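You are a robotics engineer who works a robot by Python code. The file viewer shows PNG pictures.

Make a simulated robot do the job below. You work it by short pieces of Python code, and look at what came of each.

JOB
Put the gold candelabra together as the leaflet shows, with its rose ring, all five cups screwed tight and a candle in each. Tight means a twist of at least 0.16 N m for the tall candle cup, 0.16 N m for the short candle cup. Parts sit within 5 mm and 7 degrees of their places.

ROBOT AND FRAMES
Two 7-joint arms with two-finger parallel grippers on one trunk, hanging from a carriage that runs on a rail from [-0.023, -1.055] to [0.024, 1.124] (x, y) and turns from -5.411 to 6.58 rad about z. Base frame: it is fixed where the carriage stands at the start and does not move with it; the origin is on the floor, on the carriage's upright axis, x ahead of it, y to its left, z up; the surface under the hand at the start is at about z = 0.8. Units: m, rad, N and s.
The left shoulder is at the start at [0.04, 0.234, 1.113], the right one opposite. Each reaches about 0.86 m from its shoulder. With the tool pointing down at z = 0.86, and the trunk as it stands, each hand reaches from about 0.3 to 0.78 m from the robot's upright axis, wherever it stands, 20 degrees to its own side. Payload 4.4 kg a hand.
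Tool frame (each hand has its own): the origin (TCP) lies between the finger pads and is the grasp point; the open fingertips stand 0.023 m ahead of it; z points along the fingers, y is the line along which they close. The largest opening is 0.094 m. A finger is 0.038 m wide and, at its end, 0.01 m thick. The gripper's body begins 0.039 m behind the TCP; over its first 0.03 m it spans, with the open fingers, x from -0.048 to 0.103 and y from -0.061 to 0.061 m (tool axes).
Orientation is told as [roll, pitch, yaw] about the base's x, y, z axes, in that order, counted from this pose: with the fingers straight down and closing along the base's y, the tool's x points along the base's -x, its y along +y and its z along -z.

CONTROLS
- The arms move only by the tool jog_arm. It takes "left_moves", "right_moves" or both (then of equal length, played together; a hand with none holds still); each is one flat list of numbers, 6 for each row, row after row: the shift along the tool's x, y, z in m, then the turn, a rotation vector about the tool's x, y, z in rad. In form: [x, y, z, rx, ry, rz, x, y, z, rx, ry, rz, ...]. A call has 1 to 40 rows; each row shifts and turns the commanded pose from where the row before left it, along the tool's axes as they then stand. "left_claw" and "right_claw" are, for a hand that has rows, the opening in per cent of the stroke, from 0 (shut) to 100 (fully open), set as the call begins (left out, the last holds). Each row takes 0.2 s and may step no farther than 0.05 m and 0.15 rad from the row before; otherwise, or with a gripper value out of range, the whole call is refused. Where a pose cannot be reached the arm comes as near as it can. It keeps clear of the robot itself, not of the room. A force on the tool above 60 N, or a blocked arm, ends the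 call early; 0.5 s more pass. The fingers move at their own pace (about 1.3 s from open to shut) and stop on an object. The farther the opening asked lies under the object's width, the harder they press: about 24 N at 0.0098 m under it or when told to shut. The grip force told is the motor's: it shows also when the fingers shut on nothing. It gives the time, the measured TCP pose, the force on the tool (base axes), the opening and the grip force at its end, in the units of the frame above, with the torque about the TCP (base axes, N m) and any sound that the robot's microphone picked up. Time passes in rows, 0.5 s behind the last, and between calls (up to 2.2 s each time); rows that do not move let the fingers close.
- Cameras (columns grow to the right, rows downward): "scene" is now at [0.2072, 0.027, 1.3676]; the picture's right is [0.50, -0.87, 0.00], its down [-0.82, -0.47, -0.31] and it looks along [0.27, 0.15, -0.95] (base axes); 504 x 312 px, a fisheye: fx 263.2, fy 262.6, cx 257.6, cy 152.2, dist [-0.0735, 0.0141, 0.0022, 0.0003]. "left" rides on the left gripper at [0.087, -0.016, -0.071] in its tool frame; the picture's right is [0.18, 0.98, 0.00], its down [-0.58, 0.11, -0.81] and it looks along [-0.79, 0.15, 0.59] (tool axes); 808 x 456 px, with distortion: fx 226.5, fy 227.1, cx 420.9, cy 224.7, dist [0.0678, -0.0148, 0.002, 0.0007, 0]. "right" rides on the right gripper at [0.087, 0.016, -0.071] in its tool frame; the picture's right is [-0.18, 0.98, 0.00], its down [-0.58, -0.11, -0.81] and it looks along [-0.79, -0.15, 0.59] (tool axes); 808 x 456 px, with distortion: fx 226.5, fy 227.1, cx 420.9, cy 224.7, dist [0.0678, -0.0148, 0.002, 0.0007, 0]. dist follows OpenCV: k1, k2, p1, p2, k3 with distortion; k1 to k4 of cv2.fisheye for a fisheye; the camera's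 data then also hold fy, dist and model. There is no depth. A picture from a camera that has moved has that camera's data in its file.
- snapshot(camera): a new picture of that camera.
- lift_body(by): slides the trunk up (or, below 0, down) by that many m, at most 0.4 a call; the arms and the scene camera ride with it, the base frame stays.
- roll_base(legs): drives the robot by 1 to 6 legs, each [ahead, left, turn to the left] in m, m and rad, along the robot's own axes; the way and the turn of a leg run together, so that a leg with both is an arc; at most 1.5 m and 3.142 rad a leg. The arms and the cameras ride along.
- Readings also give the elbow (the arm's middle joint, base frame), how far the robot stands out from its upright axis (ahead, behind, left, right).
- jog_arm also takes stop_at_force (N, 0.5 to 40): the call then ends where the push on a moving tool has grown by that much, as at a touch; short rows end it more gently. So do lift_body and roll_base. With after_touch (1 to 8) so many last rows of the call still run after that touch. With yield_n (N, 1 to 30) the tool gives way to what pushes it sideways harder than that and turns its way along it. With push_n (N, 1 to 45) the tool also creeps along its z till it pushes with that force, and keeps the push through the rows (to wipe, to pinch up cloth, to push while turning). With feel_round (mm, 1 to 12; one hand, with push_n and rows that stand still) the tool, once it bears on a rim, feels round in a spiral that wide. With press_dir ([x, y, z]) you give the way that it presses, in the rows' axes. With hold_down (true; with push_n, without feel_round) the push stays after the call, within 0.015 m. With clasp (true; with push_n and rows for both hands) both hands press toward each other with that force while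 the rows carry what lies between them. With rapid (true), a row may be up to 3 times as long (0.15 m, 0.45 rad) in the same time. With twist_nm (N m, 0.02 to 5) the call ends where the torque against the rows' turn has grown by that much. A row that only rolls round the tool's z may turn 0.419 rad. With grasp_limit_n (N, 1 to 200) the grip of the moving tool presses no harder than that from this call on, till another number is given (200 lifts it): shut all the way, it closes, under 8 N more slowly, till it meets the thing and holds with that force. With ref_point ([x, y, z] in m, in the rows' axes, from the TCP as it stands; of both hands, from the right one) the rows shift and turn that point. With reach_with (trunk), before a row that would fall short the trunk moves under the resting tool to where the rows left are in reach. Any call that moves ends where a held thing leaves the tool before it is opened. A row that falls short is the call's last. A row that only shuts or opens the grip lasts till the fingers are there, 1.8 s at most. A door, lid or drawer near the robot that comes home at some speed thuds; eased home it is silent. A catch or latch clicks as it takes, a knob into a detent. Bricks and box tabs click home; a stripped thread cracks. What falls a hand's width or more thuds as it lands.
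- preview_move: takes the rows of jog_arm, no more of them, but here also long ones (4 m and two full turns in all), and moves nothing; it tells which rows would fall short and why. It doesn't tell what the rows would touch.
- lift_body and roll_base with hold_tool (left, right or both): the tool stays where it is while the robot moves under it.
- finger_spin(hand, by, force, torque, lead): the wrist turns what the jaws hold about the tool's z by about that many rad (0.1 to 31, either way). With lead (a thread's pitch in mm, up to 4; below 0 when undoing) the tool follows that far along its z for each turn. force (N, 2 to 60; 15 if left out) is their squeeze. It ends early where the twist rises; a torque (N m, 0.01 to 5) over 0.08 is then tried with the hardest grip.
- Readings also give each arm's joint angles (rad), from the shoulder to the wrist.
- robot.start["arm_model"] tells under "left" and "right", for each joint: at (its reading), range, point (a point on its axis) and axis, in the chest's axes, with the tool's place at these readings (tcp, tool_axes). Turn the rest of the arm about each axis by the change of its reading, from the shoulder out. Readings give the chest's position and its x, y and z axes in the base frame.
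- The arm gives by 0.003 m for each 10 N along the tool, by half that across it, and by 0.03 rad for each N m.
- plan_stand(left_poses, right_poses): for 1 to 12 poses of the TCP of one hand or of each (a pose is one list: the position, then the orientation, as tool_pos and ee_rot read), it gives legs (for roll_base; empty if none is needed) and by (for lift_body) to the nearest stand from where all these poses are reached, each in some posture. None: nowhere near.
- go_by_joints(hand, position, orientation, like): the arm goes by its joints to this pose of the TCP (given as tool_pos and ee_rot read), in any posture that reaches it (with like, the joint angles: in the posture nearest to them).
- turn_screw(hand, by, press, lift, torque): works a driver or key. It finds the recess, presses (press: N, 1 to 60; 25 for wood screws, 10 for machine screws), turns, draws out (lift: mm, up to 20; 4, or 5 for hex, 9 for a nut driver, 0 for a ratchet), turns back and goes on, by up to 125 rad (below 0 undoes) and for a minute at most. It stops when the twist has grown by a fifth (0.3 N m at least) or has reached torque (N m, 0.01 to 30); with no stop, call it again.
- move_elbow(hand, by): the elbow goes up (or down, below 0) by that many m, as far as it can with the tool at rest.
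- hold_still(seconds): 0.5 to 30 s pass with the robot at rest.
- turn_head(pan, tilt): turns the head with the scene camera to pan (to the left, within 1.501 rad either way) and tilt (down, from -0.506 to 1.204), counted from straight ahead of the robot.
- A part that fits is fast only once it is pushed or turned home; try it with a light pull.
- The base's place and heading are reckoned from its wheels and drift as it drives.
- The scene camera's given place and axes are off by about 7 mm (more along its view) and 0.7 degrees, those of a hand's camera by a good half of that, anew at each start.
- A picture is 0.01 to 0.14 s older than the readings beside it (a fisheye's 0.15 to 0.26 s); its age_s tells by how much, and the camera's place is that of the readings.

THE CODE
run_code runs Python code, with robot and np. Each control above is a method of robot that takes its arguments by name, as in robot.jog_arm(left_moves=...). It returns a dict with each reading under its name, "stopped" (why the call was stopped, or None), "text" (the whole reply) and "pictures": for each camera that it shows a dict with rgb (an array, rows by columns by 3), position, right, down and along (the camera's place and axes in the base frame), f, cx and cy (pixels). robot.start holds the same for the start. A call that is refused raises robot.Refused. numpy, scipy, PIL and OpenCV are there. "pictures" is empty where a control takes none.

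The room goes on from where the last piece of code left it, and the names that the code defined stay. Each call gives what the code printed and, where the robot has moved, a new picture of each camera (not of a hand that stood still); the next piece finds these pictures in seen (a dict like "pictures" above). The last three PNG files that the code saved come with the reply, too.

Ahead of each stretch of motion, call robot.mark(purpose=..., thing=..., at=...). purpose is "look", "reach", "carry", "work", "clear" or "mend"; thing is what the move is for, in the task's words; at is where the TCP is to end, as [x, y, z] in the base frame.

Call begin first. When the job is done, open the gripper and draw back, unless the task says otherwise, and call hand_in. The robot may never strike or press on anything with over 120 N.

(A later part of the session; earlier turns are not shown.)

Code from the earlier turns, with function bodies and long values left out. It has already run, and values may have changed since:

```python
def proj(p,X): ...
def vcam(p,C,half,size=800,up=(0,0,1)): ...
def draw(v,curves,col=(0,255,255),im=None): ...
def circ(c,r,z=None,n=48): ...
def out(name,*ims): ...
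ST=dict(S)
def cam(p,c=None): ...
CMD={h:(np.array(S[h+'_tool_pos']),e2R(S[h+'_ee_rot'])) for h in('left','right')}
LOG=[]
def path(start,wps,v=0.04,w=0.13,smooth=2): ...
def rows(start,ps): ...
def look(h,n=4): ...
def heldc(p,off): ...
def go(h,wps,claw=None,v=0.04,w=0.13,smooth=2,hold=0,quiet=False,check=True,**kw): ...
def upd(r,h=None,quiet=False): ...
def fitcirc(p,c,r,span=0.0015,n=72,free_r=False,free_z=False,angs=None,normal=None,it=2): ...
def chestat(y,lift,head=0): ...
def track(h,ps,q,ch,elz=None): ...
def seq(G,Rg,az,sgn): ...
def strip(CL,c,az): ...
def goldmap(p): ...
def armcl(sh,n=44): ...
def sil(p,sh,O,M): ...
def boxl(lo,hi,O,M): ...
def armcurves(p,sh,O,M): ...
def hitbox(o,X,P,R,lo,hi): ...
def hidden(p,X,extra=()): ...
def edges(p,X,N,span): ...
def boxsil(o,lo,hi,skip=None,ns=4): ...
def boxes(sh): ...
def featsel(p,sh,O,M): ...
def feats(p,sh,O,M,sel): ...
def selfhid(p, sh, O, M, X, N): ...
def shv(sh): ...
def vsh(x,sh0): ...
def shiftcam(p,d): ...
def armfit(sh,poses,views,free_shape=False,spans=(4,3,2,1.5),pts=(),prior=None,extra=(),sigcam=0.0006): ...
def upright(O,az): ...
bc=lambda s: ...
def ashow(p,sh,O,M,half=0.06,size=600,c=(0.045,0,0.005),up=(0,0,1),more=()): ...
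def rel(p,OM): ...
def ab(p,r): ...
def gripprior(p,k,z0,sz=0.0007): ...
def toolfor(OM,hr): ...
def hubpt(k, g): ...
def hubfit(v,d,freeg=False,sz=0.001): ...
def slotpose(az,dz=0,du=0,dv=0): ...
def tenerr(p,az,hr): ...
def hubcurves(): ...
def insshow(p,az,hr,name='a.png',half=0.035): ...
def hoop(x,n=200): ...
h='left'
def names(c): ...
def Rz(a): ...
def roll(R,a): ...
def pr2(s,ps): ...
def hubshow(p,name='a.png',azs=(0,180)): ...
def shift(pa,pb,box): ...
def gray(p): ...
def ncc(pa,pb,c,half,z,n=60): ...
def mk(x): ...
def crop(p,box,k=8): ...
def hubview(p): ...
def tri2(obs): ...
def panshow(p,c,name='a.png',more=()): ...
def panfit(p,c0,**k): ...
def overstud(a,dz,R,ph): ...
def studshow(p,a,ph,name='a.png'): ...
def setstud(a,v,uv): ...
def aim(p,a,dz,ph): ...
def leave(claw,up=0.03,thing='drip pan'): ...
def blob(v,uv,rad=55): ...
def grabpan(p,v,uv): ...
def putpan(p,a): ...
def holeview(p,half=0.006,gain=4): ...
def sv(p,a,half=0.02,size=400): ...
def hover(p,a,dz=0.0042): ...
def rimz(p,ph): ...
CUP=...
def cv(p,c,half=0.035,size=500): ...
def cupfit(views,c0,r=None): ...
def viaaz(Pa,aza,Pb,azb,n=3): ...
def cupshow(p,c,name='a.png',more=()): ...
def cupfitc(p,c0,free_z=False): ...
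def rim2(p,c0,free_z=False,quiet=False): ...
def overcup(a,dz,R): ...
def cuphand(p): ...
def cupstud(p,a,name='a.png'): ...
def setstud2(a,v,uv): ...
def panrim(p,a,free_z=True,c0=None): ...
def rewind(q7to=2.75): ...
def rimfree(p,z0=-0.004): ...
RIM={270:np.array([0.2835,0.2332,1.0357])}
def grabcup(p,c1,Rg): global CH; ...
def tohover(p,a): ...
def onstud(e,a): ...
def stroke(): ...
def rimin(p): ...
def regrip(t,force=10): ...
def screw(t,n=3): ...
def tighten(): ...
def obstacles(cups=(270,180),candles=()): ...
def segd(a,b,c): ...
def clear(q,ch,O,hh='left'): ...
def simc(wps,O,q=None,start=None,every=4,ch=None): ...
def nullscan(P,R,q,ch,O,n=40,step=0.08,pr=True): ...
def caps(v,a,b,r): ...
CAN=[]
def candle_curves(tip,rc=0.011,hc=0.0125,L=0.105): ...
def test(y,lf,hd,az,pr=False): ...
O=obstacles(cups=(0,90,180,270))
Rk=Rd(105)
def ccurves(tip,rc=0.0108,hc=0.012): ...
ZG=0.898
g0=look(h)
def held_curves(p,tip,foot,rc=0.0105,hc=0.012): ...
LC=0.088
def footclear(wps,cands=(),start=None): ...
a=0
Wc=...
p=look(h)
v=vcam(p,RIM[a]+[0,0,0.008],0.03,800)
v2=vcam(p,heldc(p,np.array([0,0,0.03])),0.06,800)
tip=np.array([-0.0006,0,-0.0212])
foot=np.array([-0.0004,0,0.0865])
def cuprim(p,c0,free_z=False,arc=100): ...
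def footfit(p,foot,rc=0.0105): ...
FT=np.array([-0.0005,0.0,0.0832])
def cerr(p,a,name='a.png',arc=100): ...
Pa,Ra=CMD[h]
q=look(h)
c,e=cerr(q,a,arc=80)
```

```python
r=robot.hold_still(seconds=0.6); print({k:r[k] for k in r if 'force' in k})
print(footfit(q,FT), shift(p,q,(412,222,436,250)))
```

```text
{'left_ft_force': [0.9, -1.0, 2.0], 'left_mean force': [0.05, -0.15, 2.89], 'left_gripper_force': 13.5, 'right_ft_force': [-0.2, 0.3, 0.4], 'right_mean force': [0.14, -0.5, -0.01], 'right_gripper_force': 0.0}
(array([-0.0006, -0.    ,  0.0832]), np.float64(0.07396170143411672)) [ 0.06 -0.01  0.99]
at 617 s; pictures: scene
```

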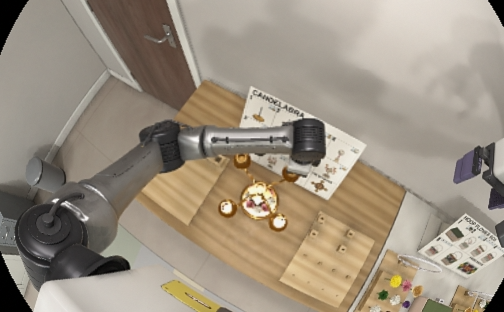

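```python
FT,_=footfit(q,np.array([-0.002,0,0.0868])); print(FT)
c,e=cerr(q,a,arc=80)
Pa,Ra=CMD[h]
robot.mark(purpose='mend',thing='candle',at=list(map(float,q['P']+np.r_[e[:2],0.002])))
go(h,[(Pa+[0,0,0.0025],Ra,0.0025),(Pa+np.r_[e[:2],0.003],Ra,0.002)],smooth=0,hold=2)
print(ST['left_mean force'])
q=look(h); c,e=cerr(q,a,arc=80)
```

```text
[-0.0022  0.0003  0.0868]
rim [0.4373 0.27   1.0361] [0.4372 0.2704 1.0361] 0.09 0.06 rim - foot mm [-1.7  3.4 -0. ]
t 617.9  chest z 1.5325
  left [0.4351, 0.2747, 1.1248] [-0.002, 0.003, -1.308] F [-0.6, -0.5, 0.3] T [-0.02, -0.06, -0.04] w 0.0204 13.8 q [ 0.64  0.32 -1.09  1.74  0.72 -1.76 -0.19]
  err [2.  0.8 0.1] [0.0024 0.0027 0.001 ]
[0.14, -0.39, -0.42]
left pic 188 tool-cmd [2.  0.8 0.1] cam-cmd [ 2.8 -0.2 -1. ] fk-cmd [ 2.2  0.2 -0.5]
rim [0.437  0.27   1.0361] [0.437  0.2698 1.0361] 0.23 0.37 rim - foot mm [ 0.9 -2.4 -1.3]
at 618 s; pictures: scene, left, a.png
```

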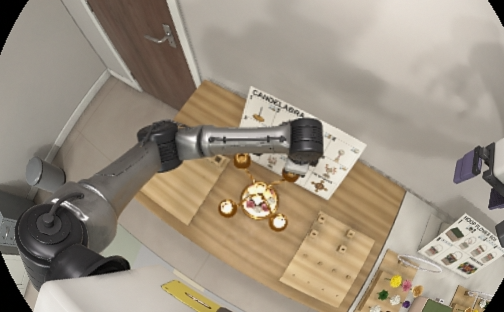

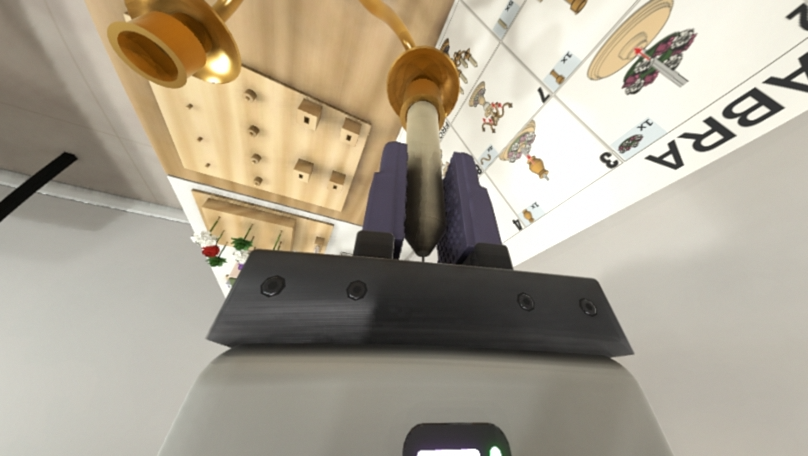

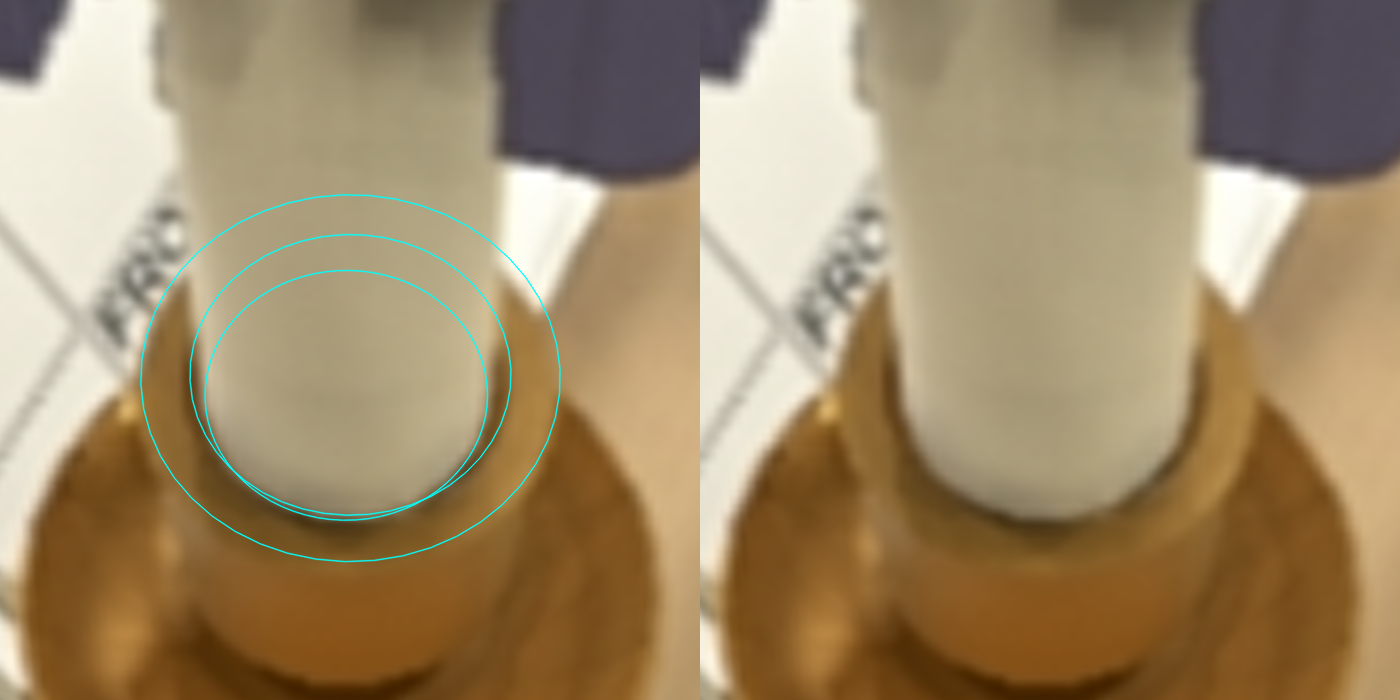

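```python
Pa,Ra=CMD[h]; d=np.array([0.0008,-0.0021,0.0])
robot.mark(purpose='carry',thing='candle',at=list(map(float,q['P']+d+[0,0,-0.023])))
r=go(h,[(Pa+d,Ra,0.002),(Pa+d+[0,0,-0.004],Ra,0.002),(Pa+d+[0,0,-0.03],Ra,0.004)],smooth=0,stop_at_force=3)
print(r['text'][:300])
q=look(h); c,e=cerr(q,a,arc=80)
```

```text
t 620.5 STOP stopped in row 10 (left hand): the force on the tool changed by as much as was asked; the commanded pose now l chest z 1.5325
  left [0.4361, 0.2719, 1.1015] [-0.001, 0.003, -1.308] F [0.4, -0.4, 1.5] T [-0.01, -0.03, 0.02] w 0.0204 13.0 q [ 0.62  0.31 -1.1   1.69  0.69 -1.71 -0.21]
  err [2.2 0.1 0. ] [0.0026 0.0017 0.001 ]
time: 620.5
left_tool_pos: [0.4361, 0.2719, 1.1015]
left_ee_rot: [-0.001, 0.003, -1.308]
left_ft_force: [0.4, -0.4, 1.5]
left_torque: [-0.01, -0.03, 0.02]
left_gripper_width: 0.0204
left_gripper_force: 13.0
left_joint angles: [0.623, 0.311, -1.101, 1.693, 0.693, -1.71, -0.213]
left_elbow: [0.268, 0.
left pic 189 tool-cmd [2.2 0.1 0. ] cam-cmd [ 2.3 -0.   0.5] fk-cmd [3.4 0.8 1.4]
rim [0.4367 0.2707 1.0361] [0.4368 0.2708 1.0361] 0.13 0.08 rim - foot mm [-0.1  0.7 21.2]
at 620 s; pictures: scene, left, a.png
```

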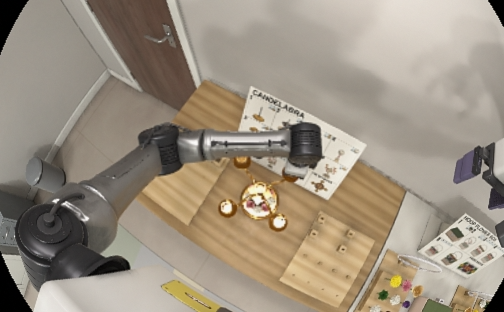

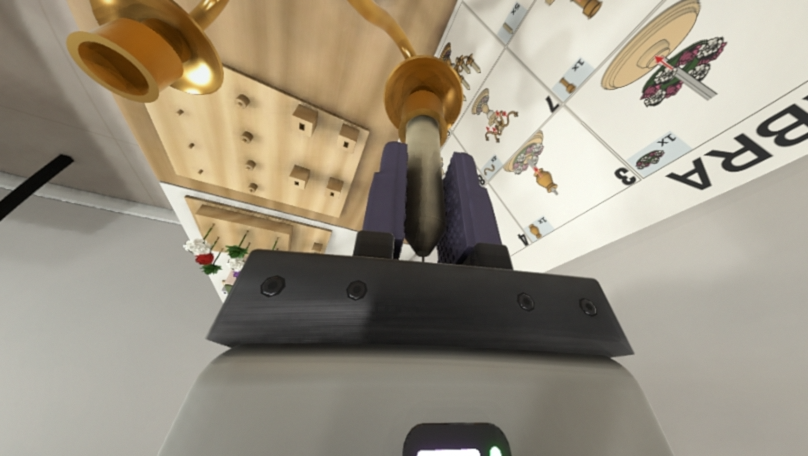

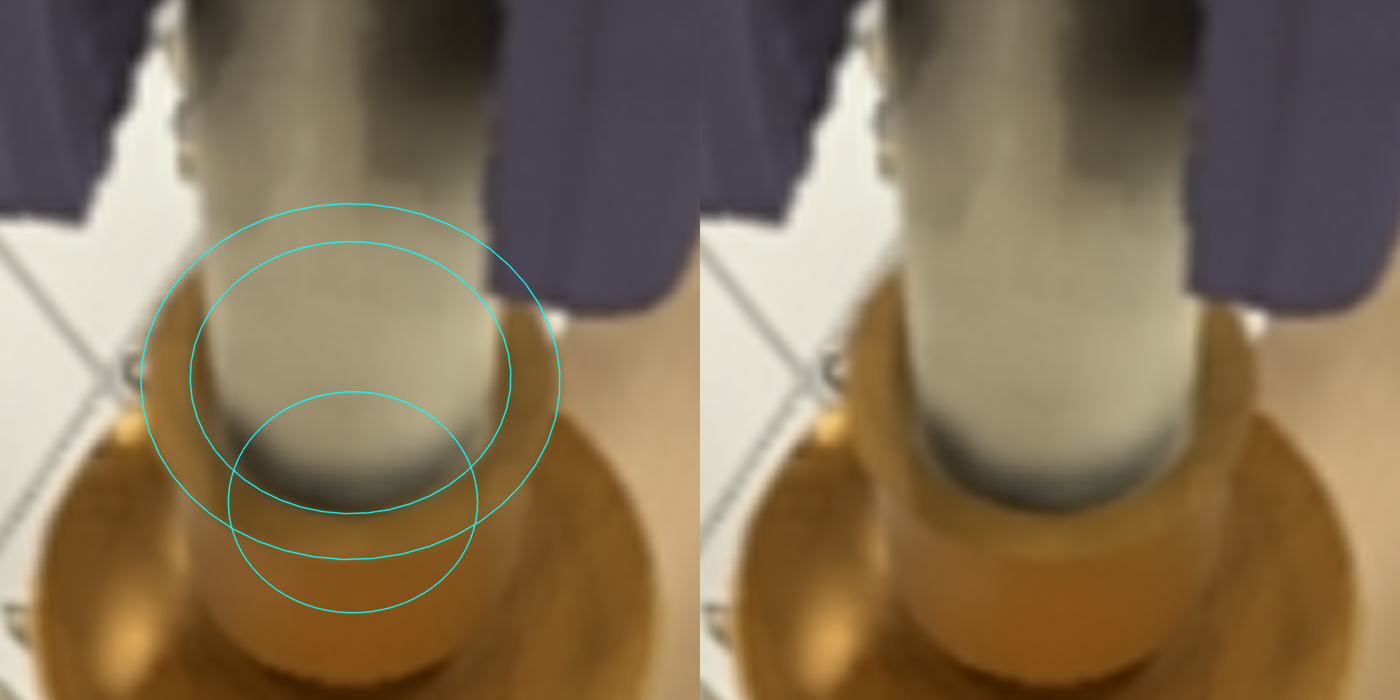

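```python
c0=np.array([0.4374,0.2701,1.0361])
v=vcam(p,c0+[0,0,-0.004],0.022,700)
v2=dict(v); v2['rgb']=np.clip((v['rgb']/255.)**0.7*300,0,255).astype(np.uint8)
im=draw(v2,[circ(c0,0.0121,c0[2]),circ(c0,0.0121,c0[2]-0.0215)]); im=draw(v2,[circ(c0,0.011,c0[2]-0.0215)],(255,0,255),im)
out('a.png',im,v2)
print(shift(p,q,(412,222,436,250)))
r=robot.hold_still(seconds=0.5); print(r['left_mean force'])
```

```text
[0.15 0.07 0.99]
[0.12, 0.07, 0.99]
at 621 s; pictures: scene, a.png
```

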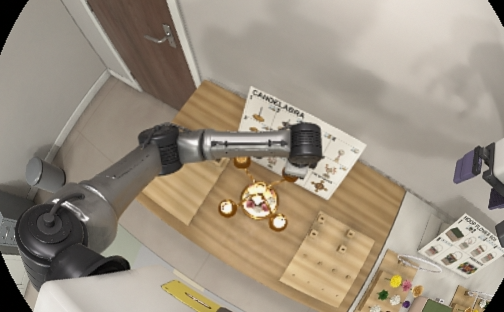

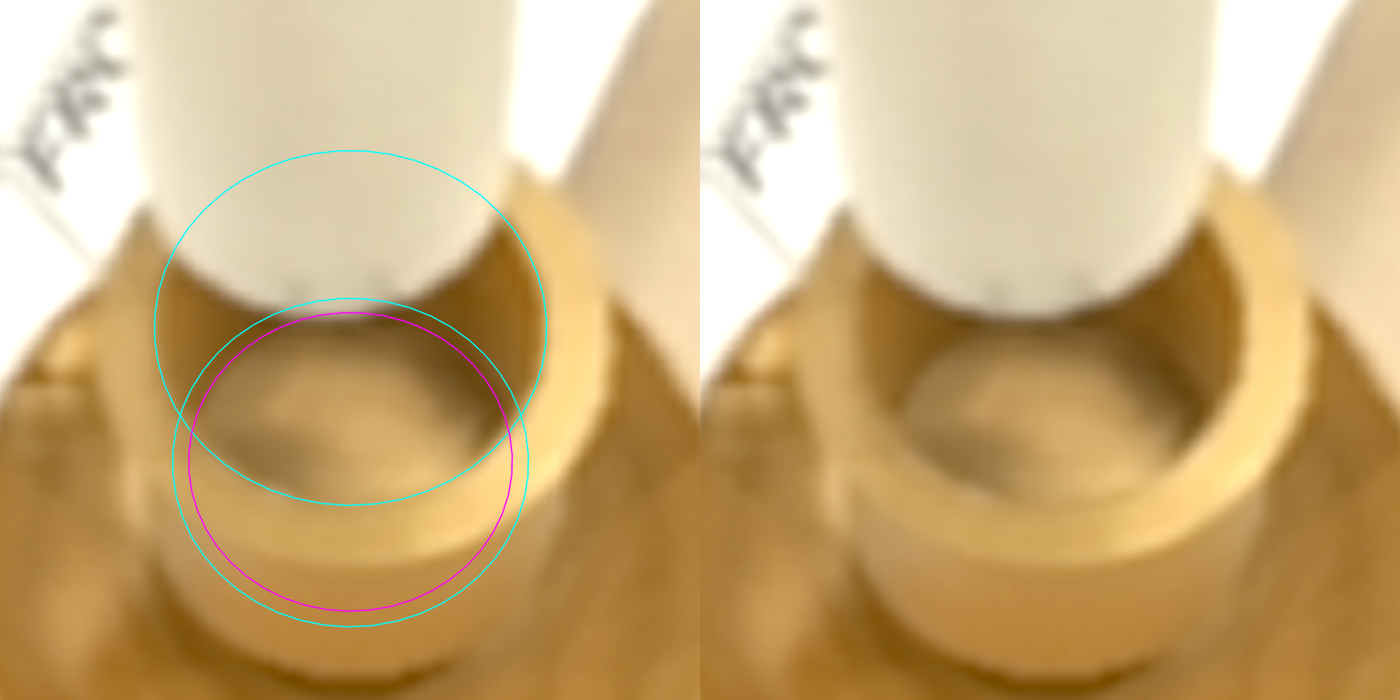

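```python
Pa,Ra=CMD[h]; q_before=q
robot.mark(purpose='work',thing='candle',at=list(map(float,Pa+[0,0,-0.002])))
r=go(h,[(Pa+[0,0,-0.007],Ra,0.001)],smooth=0,stop_at_force=7)
print(r.get('sound'),[l for l in r['text'].split('\n') if 'sound' in l or 'stopped' in l])
q=look(h); c,e=cerr(q,a,arc=80); print(shift(q_before,q,(412,222,436,250)),shift(q_before,q,(380,50,465,105)))
```

```text
t 623.0 STOP stopped in row 7 (left hand): the force on the tool changed by as much as was asked; the commanded pose now li chest z 1.5325
  left [0.4358, 0.2711, 1.1023] [-0.001, 0.003, -1.308] F [1.4, 0.0, 2.9] T [0.01, 0.0, 0.02] w 0.0204 13.0 q [ 0.62  0.31 -1.1   1.69  0.69 -1.71 -0.21]
  err [ 1.9 -0.7  0. ] [0.0026 0.0017 0.001 ]
None ["stopped in row 7 (left hand): the force on the tool changed by as much as was asked; the commanded pose now lies on the row's line, as far along as the tool got"]
left pic 190 tool-cmd [ 1.9 -0.7  0. ] cam-cmd [ 2.2 -2.2 -0.2] fk-cmd [ 2.4 -0.9 -0.5]
rim [0.4367 0.2691 1.0361] [0.4366 0.2692 1.0361] 0.13 0.07 rim - foot mm [-0.   0.7 20.7]
[ 0.02 -0.01  1.  ] [ 0.15 -0.86  0.99]
at 623 s; pictures: scene, a.png
```

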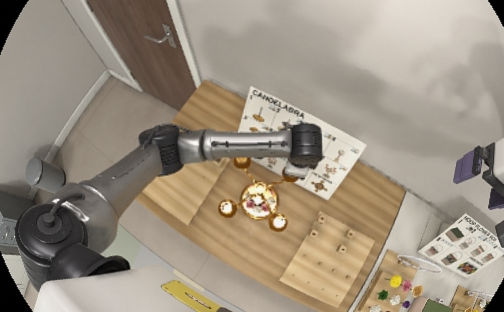

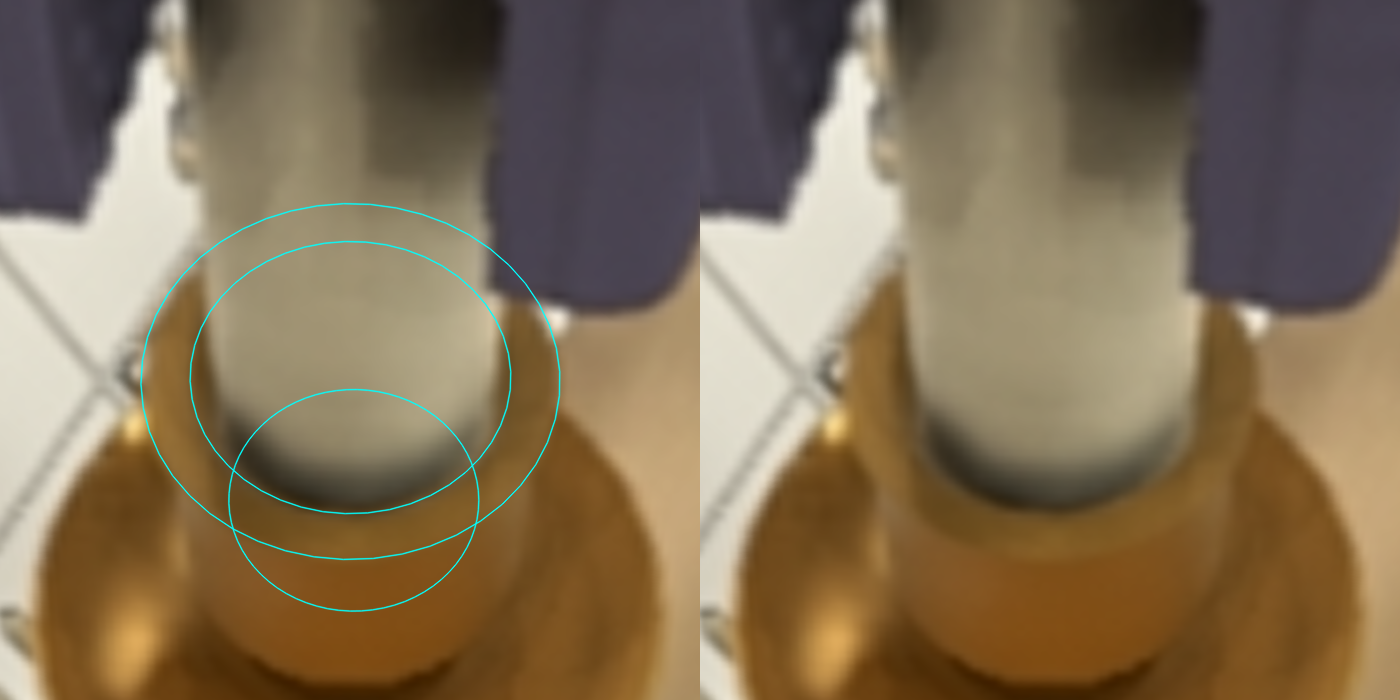

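```python
def boreview(x,c,d=0.022,g=0.6):
    v=vcam(x,c+[0,0,-0.003],0.02,660); v=dict(v); im=v['rgb']/255.; v['rgb']=np.clip(im**g*300,0,255).astype(np.uint8)
    im=draw(v,[circ(c,0.0121,c[2]),circ(c,0.0121,c[2]-d)]); im=draw(v,[circ(c,0.011,c[2]-d)],(255,0,255),im); return im,v['rgb']
x=LOG[172]; print(x['id'],x['P'])
out('a.png',*boreview(x,np.array([0.5575,-0.1473,0.8402])))
# tall cup seen from above in the present hover picture, and other steep views
cands=[]
for x in LOG:
    if 'P' not in x or x['rgb'].shape[1]<600: continue
    for k,c in list(RIM.items())+[('t%d'%i,cc) for i,cc in enumerate(CUP)]:
        d=x['position']-c
        if d[2]<=0: continue
        uv=proj(x,c[None])[0]; ang=np.degrees(np.arctan2(np.hypot(*d[:2]),d[2]))
        if 15<uv[0]<790 and 15<uv[1]<245 and (c-x['position'])@x['along']>0.03 and ang<42 and np.linalg.norm(d)<0.25: cands.append((x['id'],k,round(ang),round(np.linalg.norm(d),3),np.round(uv)))
print(*cands,sep='\n')
```

```text
172 [0.4371 0.2693 1.034 ]
Traceback (most recent call last):
  File "code208", line 13, in <module>
    uv=proj(x,c[None])[0]; ang=np.degrees(np.arctan2(np.hypot(*d[:2]),d[2]))
              ~^^^^^^
TypeError: 'int' object is not subscriptable
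at 623 s; pictures: a.png
```

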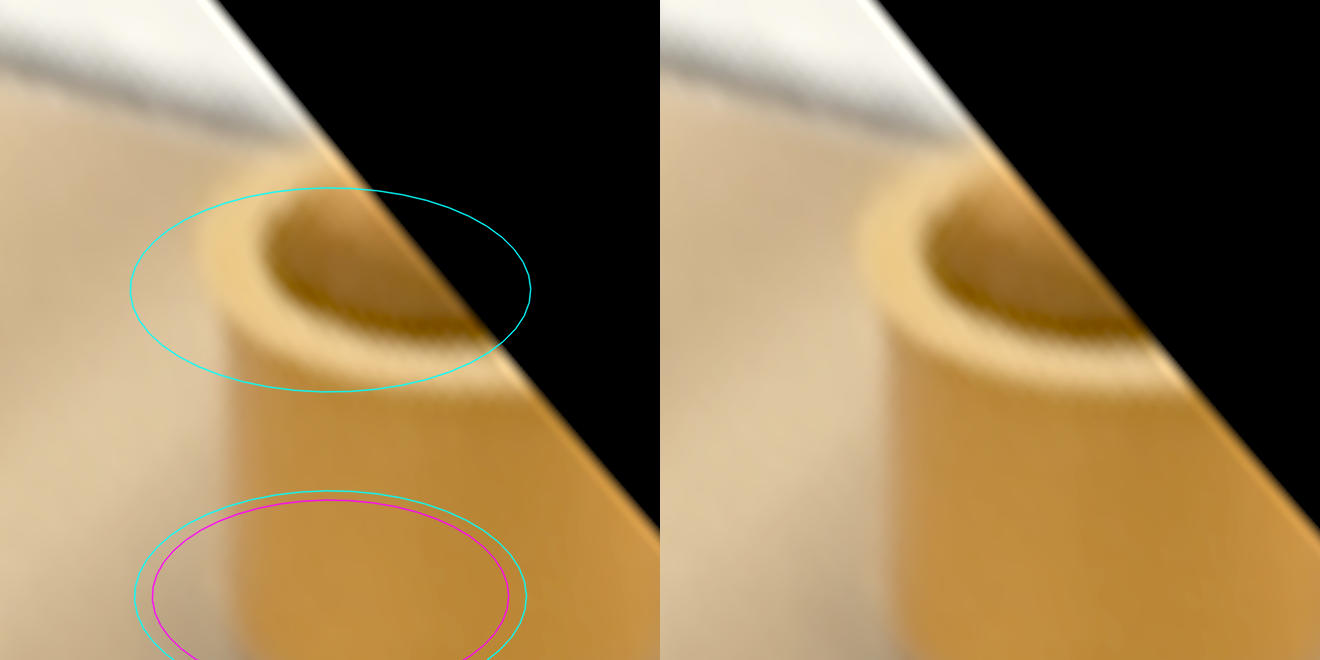

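```python
out('a.png',*boreview(LOG[173],np.array([0.5575,-0.1473,0.8402])))
print(CUP)
cands=[]
for x in LOG:
    if 'P' not in x or x['rgb'].shape[1]<600: continue
    for k,c_ in list(RIM.items())+[('t%s'%i,np.array(CUP[i])) for i in (CUP if isinstance(CUP,dict) else range(len(CUP)))]:
        d=x['position']-c_
        if d[2]<=0: continue
        uv=proj(x,c_[None])[0]; ang=np.degrees(np.arctan2(np.hypot(*d[:2]),d[2]))
        if 15<uv[0]<790 and 15<uv[1]<245 and (c_-x['position'])@x['along']>0.03 and ang<42 and np.linalg.norm(d)<0.27: cands.append((x['id'],k,round(ang),round(np.linalg.norm(d),3),np.round(uv)))
print(*cands,sep='\n')
```

```text
{1: array([0.362 , 0.1485, 0.8402]), 2: array([0.1284, 0.2404, 0.8402]), 3: array([ 0.5589, -0.147 ,  0.8402]), 4: array([ 0.0905, -0.0305,  0.8402])}
(1, 90, 31, np.float64(0.187), array([363., 119.]))
(18, 90, 20, np.float64(0.133), array([307., 210.]))
(18, 'c', 34, np.float64(0.126), array([494.,  55.]))
(20, 'c', 32, np.float64(0.111), array([521., 212.]))
(30, 270, 36, np.float64(0.197), array([520.,  66.]))
(30, 0, 31, np.float64(0.184), array([264.,  79.]))
(30, 'c', 8, np.float64(0.138), array([419., 201.]))
(32, 270, 40, np.float64(0.175), array([540.,  52.]))
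(32, 0, 35, np.float64(0.163), array([231.,  64.]))
(32, 'c', 9, np.float64(0.115), array([419., 213.]))
(33, 0, 41, np.float64(0.147), array([189.,  18.]))
(33, 'c', 10, np.float64(0.092), array([428., 207.]))
(37, 0, 41, np.float64(0.138), array([178.,  16.]))
(37, 'c', 14, np.float64(0.086), array([435., 219.]))
(39, 'c', 13, np.float64(0.081), array([433., 219.]))
(42, 'c', 30, np.float64(0.09), array([434., 243.]))
(61, 't1', 40, np.float64(0.15), array([662.,  28.]))
(64, 't1', 39, np.float64(0.161), array([654.,  30.]))
(98, 270, 39, np.float64(0.092), array([436., 152.]))
(107, 90, 39, np.float64(0.095), array([434., 153.]))
(117, 180, 41, np.float64(0.135), array([421., 176.]))
(128, 0, 42, np.float64(0.131), array([425., 177.]))
(134, 270, 39, np.float64(0.133), array([418., 167.]))
(139, 't4', 32, np.float64(0.116), array([433., 131.]))
(150, 't2', 40, np.float64(0.136), array([425., 169.]))
(152, 180, 41, np.float64(0.135), array([422., 174.]))
(161, 't1', 29, np.float64(0.189), array([420., 118.]))
(162, 't1', 39, np.float64(0.142), array([420., 162.]))
(165, 0, 41, np.float64(0.134), array([427., 174.]))
(173, 't3', 40, np.float64(0.136), array([424., 169.]))
(186, 0, 26, np.float64(0.198), array([419., 106.]))
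(187, 0, 29, np.float64(0.18), array([420., 118.]))
(188, 0, 30, np.float64(0.184), array([420., 125.]))
(189, 0, 33, np.float64(0.164), array([421., 141.]))
(190, 0, 33, np.float64(0.163), array([423., 138.]))
at 623 s; pictures: a.png
```

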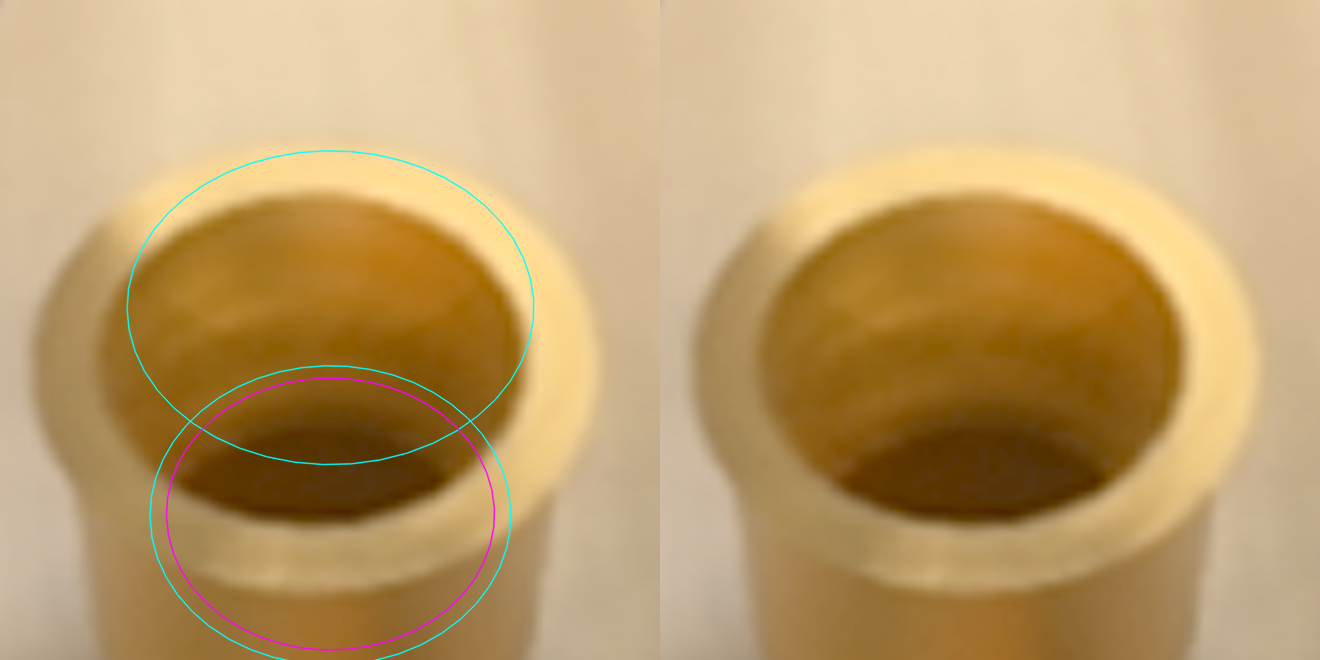

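```python
def floorfit(i,c0):
    x=cam(LOG[i]); c=rim2(x,c0,quiet=True); cc=x['position']-c; az=np.degrees(np.arctan2(cc[1],cc[0]))
    return x,c
x,c3=floorfit(173,np.array([0.5575,-0.1473,0.8402])); out('a.png',*boreview(x,c3))
x2,c4=floorfit(161,np.array(CUP[1])); out('b.png',*boreview(x2,c4))
```

```text
at 623 s; pictures: a.png, b.png
```

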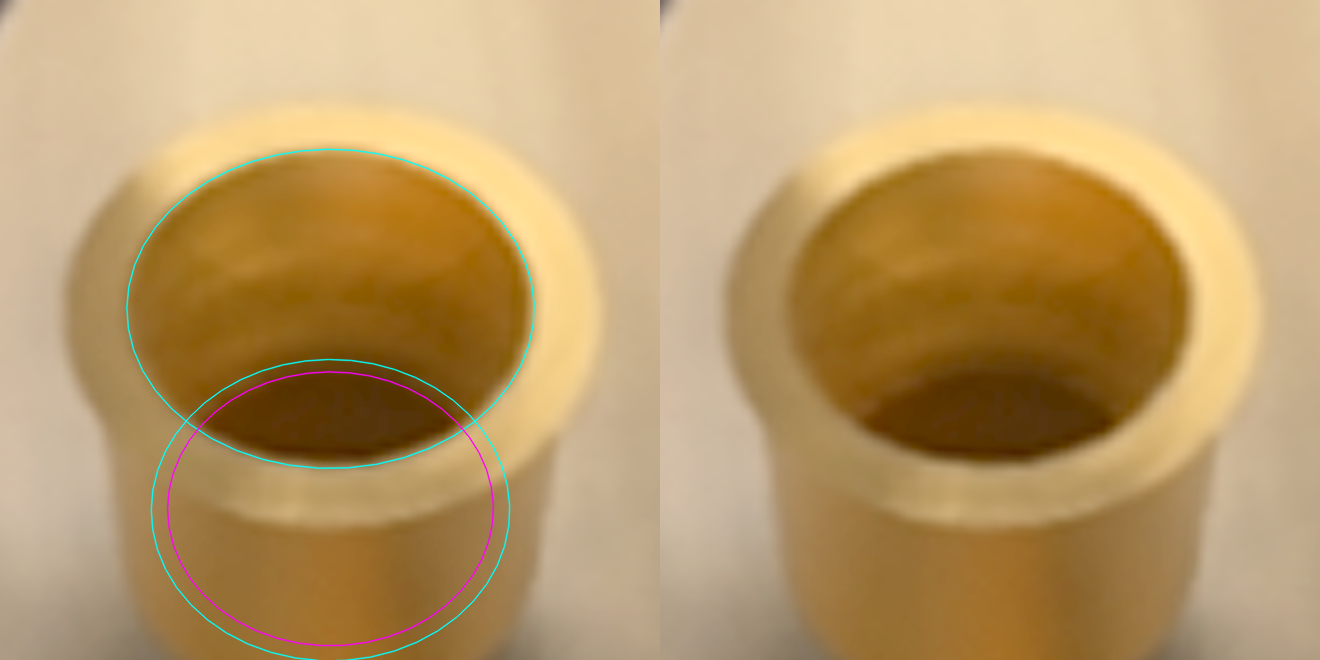

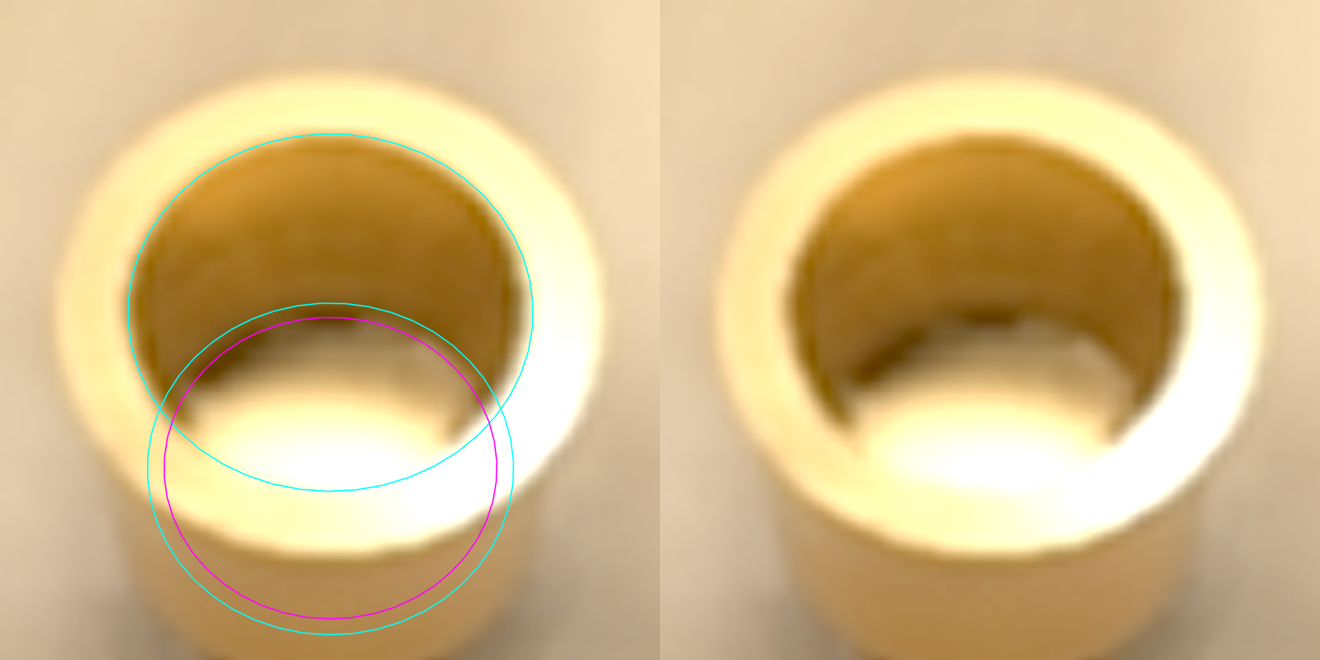

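```python
PLACED=[0]
def Onow(): return obstacles(cups=(0,90,180,270),candles=[(None if k=='c' else k,RIM[k][2]+0.095) for k in PLACED])
def release():
    Pa,Ra=CMD[h]; E=Pa+[0,0,0.06]; robot.mark(purpose='clear',thing='candle',at=list(map(float,E)))
    go(h,[(Pa+[0,0,0.0006],Ra,0.0002),(Pa+[0,0,0.012],Ra,0.012),(E,Ra,0.025)],claw=42,smooth=0)
    return look(h)
def showplaced(p,a,name='b.png'):
    c=RIM[a]; t=c+[0,0,0.108-0.022]
    v=vcam(p,c+[0,0,0.04],0.06,700); out(name,draw(v,[circ(c,0.0158,c[2]),circ(t,0.0027,t[2]),circ(t,0.0105,t[2]-0.012),circ(c,0.0105,c[2])]),v)
RIM[0]=np.array([0.437,0.270,1.0361])
pl=release(); showplaced(pl,0)
CK=np.array([-0.0022,-0.0005,0.0012])
def toward(i,via):
    G=np.r_[CAN[i][:2],ZG]+CK
    return via+[(G+[0,-0.012,0.125],Rk,0.045),(G+[0,0,0.065],Rk,0.03),(G+[0,0,0.012],Rk,0.022),(G,Rk,0.008)]
W=toward(1,[(np.array([0.425,0.36,1.16]),Rk,0.045),(np.array([0.405,0.52,1.11]),Rk,0.045)])
simc(W,Onow(),every=5)
```

```text
t 625.1  chest z 1.5324
  left [0.4348, 0.2718, 1.1593] [-0.001, 0.003, -1.308] F [-0.4, 0.9, -0.6] T [0.01, -0.01, 0.01] w 0.039 0.1 q [ 0.69  0.32 -1.08  1.81  0.77 -1.83 -0.15]
  err [ 0.9  0.  -3. ] [0.0026 0.0017 0.001 ]
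left pic 191 tool-cmd [ 0.9  0.  -3. ] cam-cmd [ 1.2  0.4 -4. ] fk-cmd [ 1.4  0.5 -3.7]
0 [0.4327 0.2835 1.162 ] [ 0.68  0.35 -1.07  1.84  0.78 -1.83 -0.15] 0.0 elbow [0.28 0.57 1.26] 0.087 ('wrist', 'candle0')
5 [0.4089 0.4886 1.1191] [ 0.49  0.85 -0.94  1.96  0.88 -1.56 -0.41] 0.0 elbow [0.19 0.73 1.31] 0.145 ('wrist', 'cup90')
10 [0.3966 0.5887 0.9684] [ 0.34  0.86 -0.98  1.54  0.84 -1.13 -0.7 ] 0.0 elbow [0.15 0.73 1.29] 0.104 ('wrist', 'cup90')
15 [0.3966 0.5905 0.8992] [ 0.33  0.73 -1.    1.27  0.83 -0.99 -0.81] 0.0 elbow [0.16 0.7  1.26] 0.087 ('wrist', 'pan90')
worst (np.float64(0.0866126163147674), 'wrist', 'pan90', 15)
at 625 s; pictures: scene, left, b.png
```

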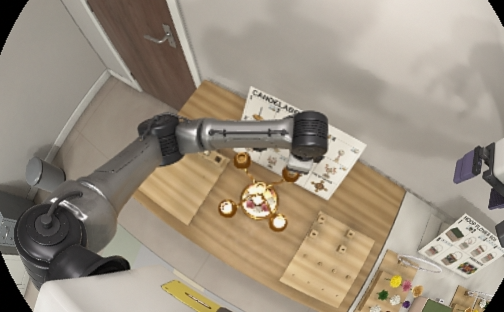

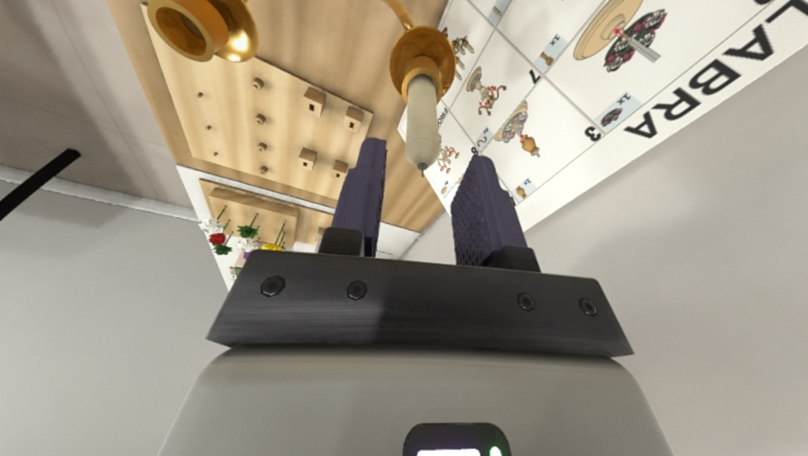

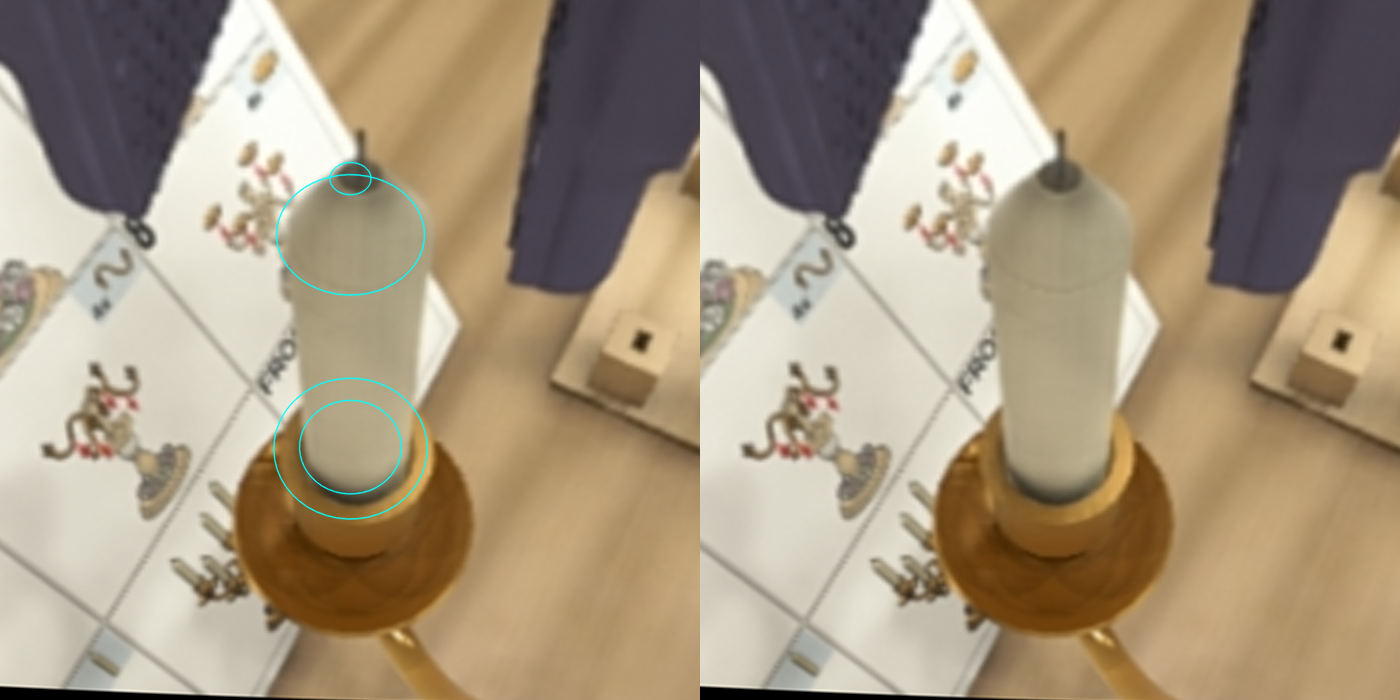

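```python
def reachcandle(i,W):
    robot.mark(purpose='reach',thing='candle',at=list(map(float,np.r_[CAN[i][:2],ZG])))
    go(h,W,w=0.145,hold=1)
    q=look(h); t=q['R'].T@(CAN[i]-q['P']); print('tip in tool by map',np.round(1000*t,1))
    v=vcam(q,heldc(q,np.array([0,0,0.015])),0.055,800)
    out('a.png',draw(v,held_curves(q,np.array([-0.0006,0,-0.0212]),np.array([-0.0016,0,0.0645]))),v); return q
q=reachcandle(1,W)
```

```text
t 628.7  chest z 1.5324
  left [0.4, 0.5905, 0.8955] [-0.001, 0.003, -1.308] F [0.1, 0.5, -0.3] T [0.01, 0.03, 0.0] w 0.039 0.1 q [ 0.34  0.72 -1.    1.25  0.83 -0.99 -0.82]
  err [ 3.4 -0.  -3.7] [0.0026 0.0017 0.001 ]
left pic 192 tool-cmd [ 3.4 -0.  -3.7] cam-cmd [ 3.1 -1.3 -3.3] fk-cmd [ 4.3 -0.7 -2.5]
tip in tool by map [  1.5  -0.7 -22.2]
at 629 s; pictures: scene, left, a.png
```

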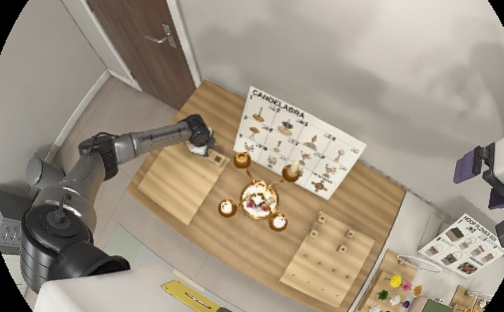

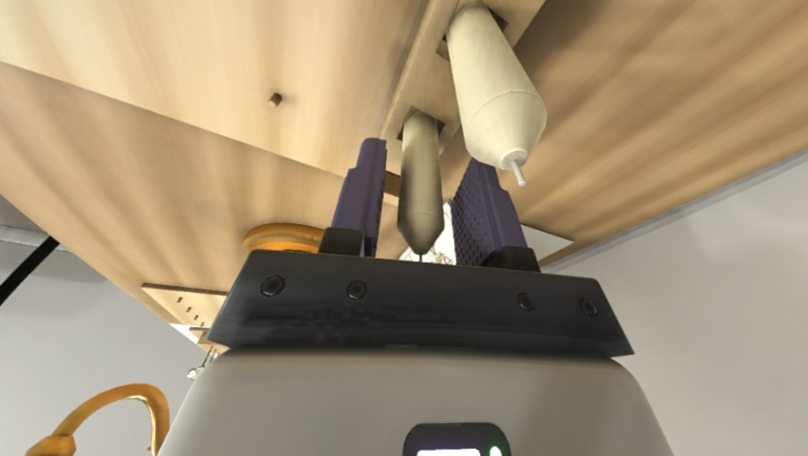

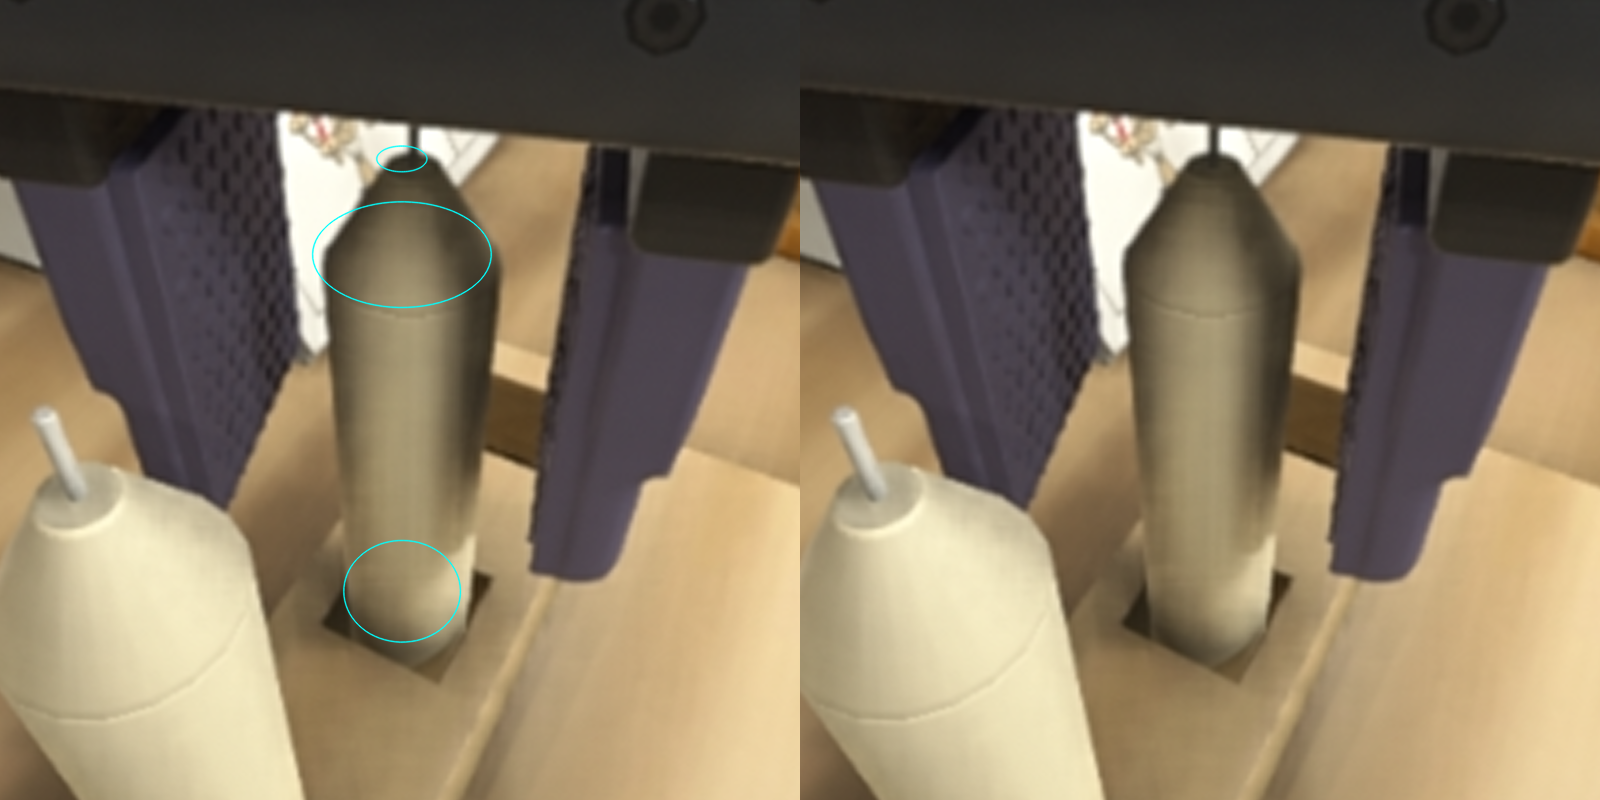

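```python
def closecandle(q,dy):
    CMD[h]=(q['P'].copy(),CMD[h][1]); Pa,Ra=CMD[h]
    if abs(dy)>0.0008: go(h,[(Pa+Ra@[0,dy,0],Ra,0.002)],smooth=0,claw=0,hold=4,grasp_limit_n=15,quiet=True)
    else: upd(robot.jog_arm(left_moves=[0]*6,left_claw=0,grasp_limit_n=15),h,quiet=True)
    print('grip',ST['left_gripper_width'],ST['left_gripper_force']); assert 0.018<ST['left_gripper_width']<0.023 and ST['left_gripper_force']>8
    return q['P'][2]-0.8098
zf=closecandle(q,-0.0013); print(zf)
a=270; Pa,Ra=CMD[h]
Wc=[(Pa+[0,0,0.03],Ra,0.012),(Pa+[0,0,0.09],Ra,0.035),(np.array([0.385,0.545,1.11]),Rk,0.045),(np.array([0.335,0.44,1.165]),Rk,0.045),(np.array([0.295,0.32,1.165]),Rk,0.04),(RIM[a]+[0,0,zf+0.013]+[0.001,0.001,0],Rk,0.02)]
print(footclear(Wc,PLACED)); simc(Wc,Onow(),every=4)
print(robot.preview_move(left_moves=rows(CMD[h],path(CMD[h],Wc,w=0.145)))['text'])
```

```text
grip 0.0202 13.8
0.08591114186241355
(np.float64(0.0109), '270')
0 [0.3986 0.5895 0.8988] [ 0.33  0.73 -1.    1.26  0.83 -0.99 -0.81] 0.0 elbow [0.16 0.69 1.26] 0.086 ('wrist', 'pan90')
4 [0.398  0.5874 0.9774] [ 0.34  0.87 -0.97  1.56  0.85 -1.15 -0.7 ] 0.0 elbow [0.15 0.73 1.29] 0.106 ('wrist', 'cup90')
8 [0.3719 0.5176 1.1236] [ 0.41  0.97 -0.92  2.07  0.89 -1.5  -0.39] 0.0 elbow [0.16 0.76 1.33] 0.161 ('wrist', 'cup90')
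12 [0.312  0.3709 1.165 ] [ 0.46  0.65 -1.05  2.29  0.75 -1.85 -0.03] 0.0 elbow [0.2  0.67 1.26] 0.159 ('wrist', 'candle0')
16 [0.289  0.2712 1.1477] [ 0.47  0.38 -1.19  2.18  0.62 -1.94  0.09] 0.0 elbow [0.22 0.58 1.22] 0.138 ('wrist', 'candle0')
19 [0.2845 0.2342 1.1346] [ 0.46  0.29 -1.24  2.09  0.57 -1.93  0.11] 0.0 elbow [0.22 0.54 1.21] 0.127 ('elbow', 'cup180')
worst (np.float64(0.08555944882825199), 'wrist', 'pan90', 0)
every row is in reach
at 630 s; pictures: scene, left
```

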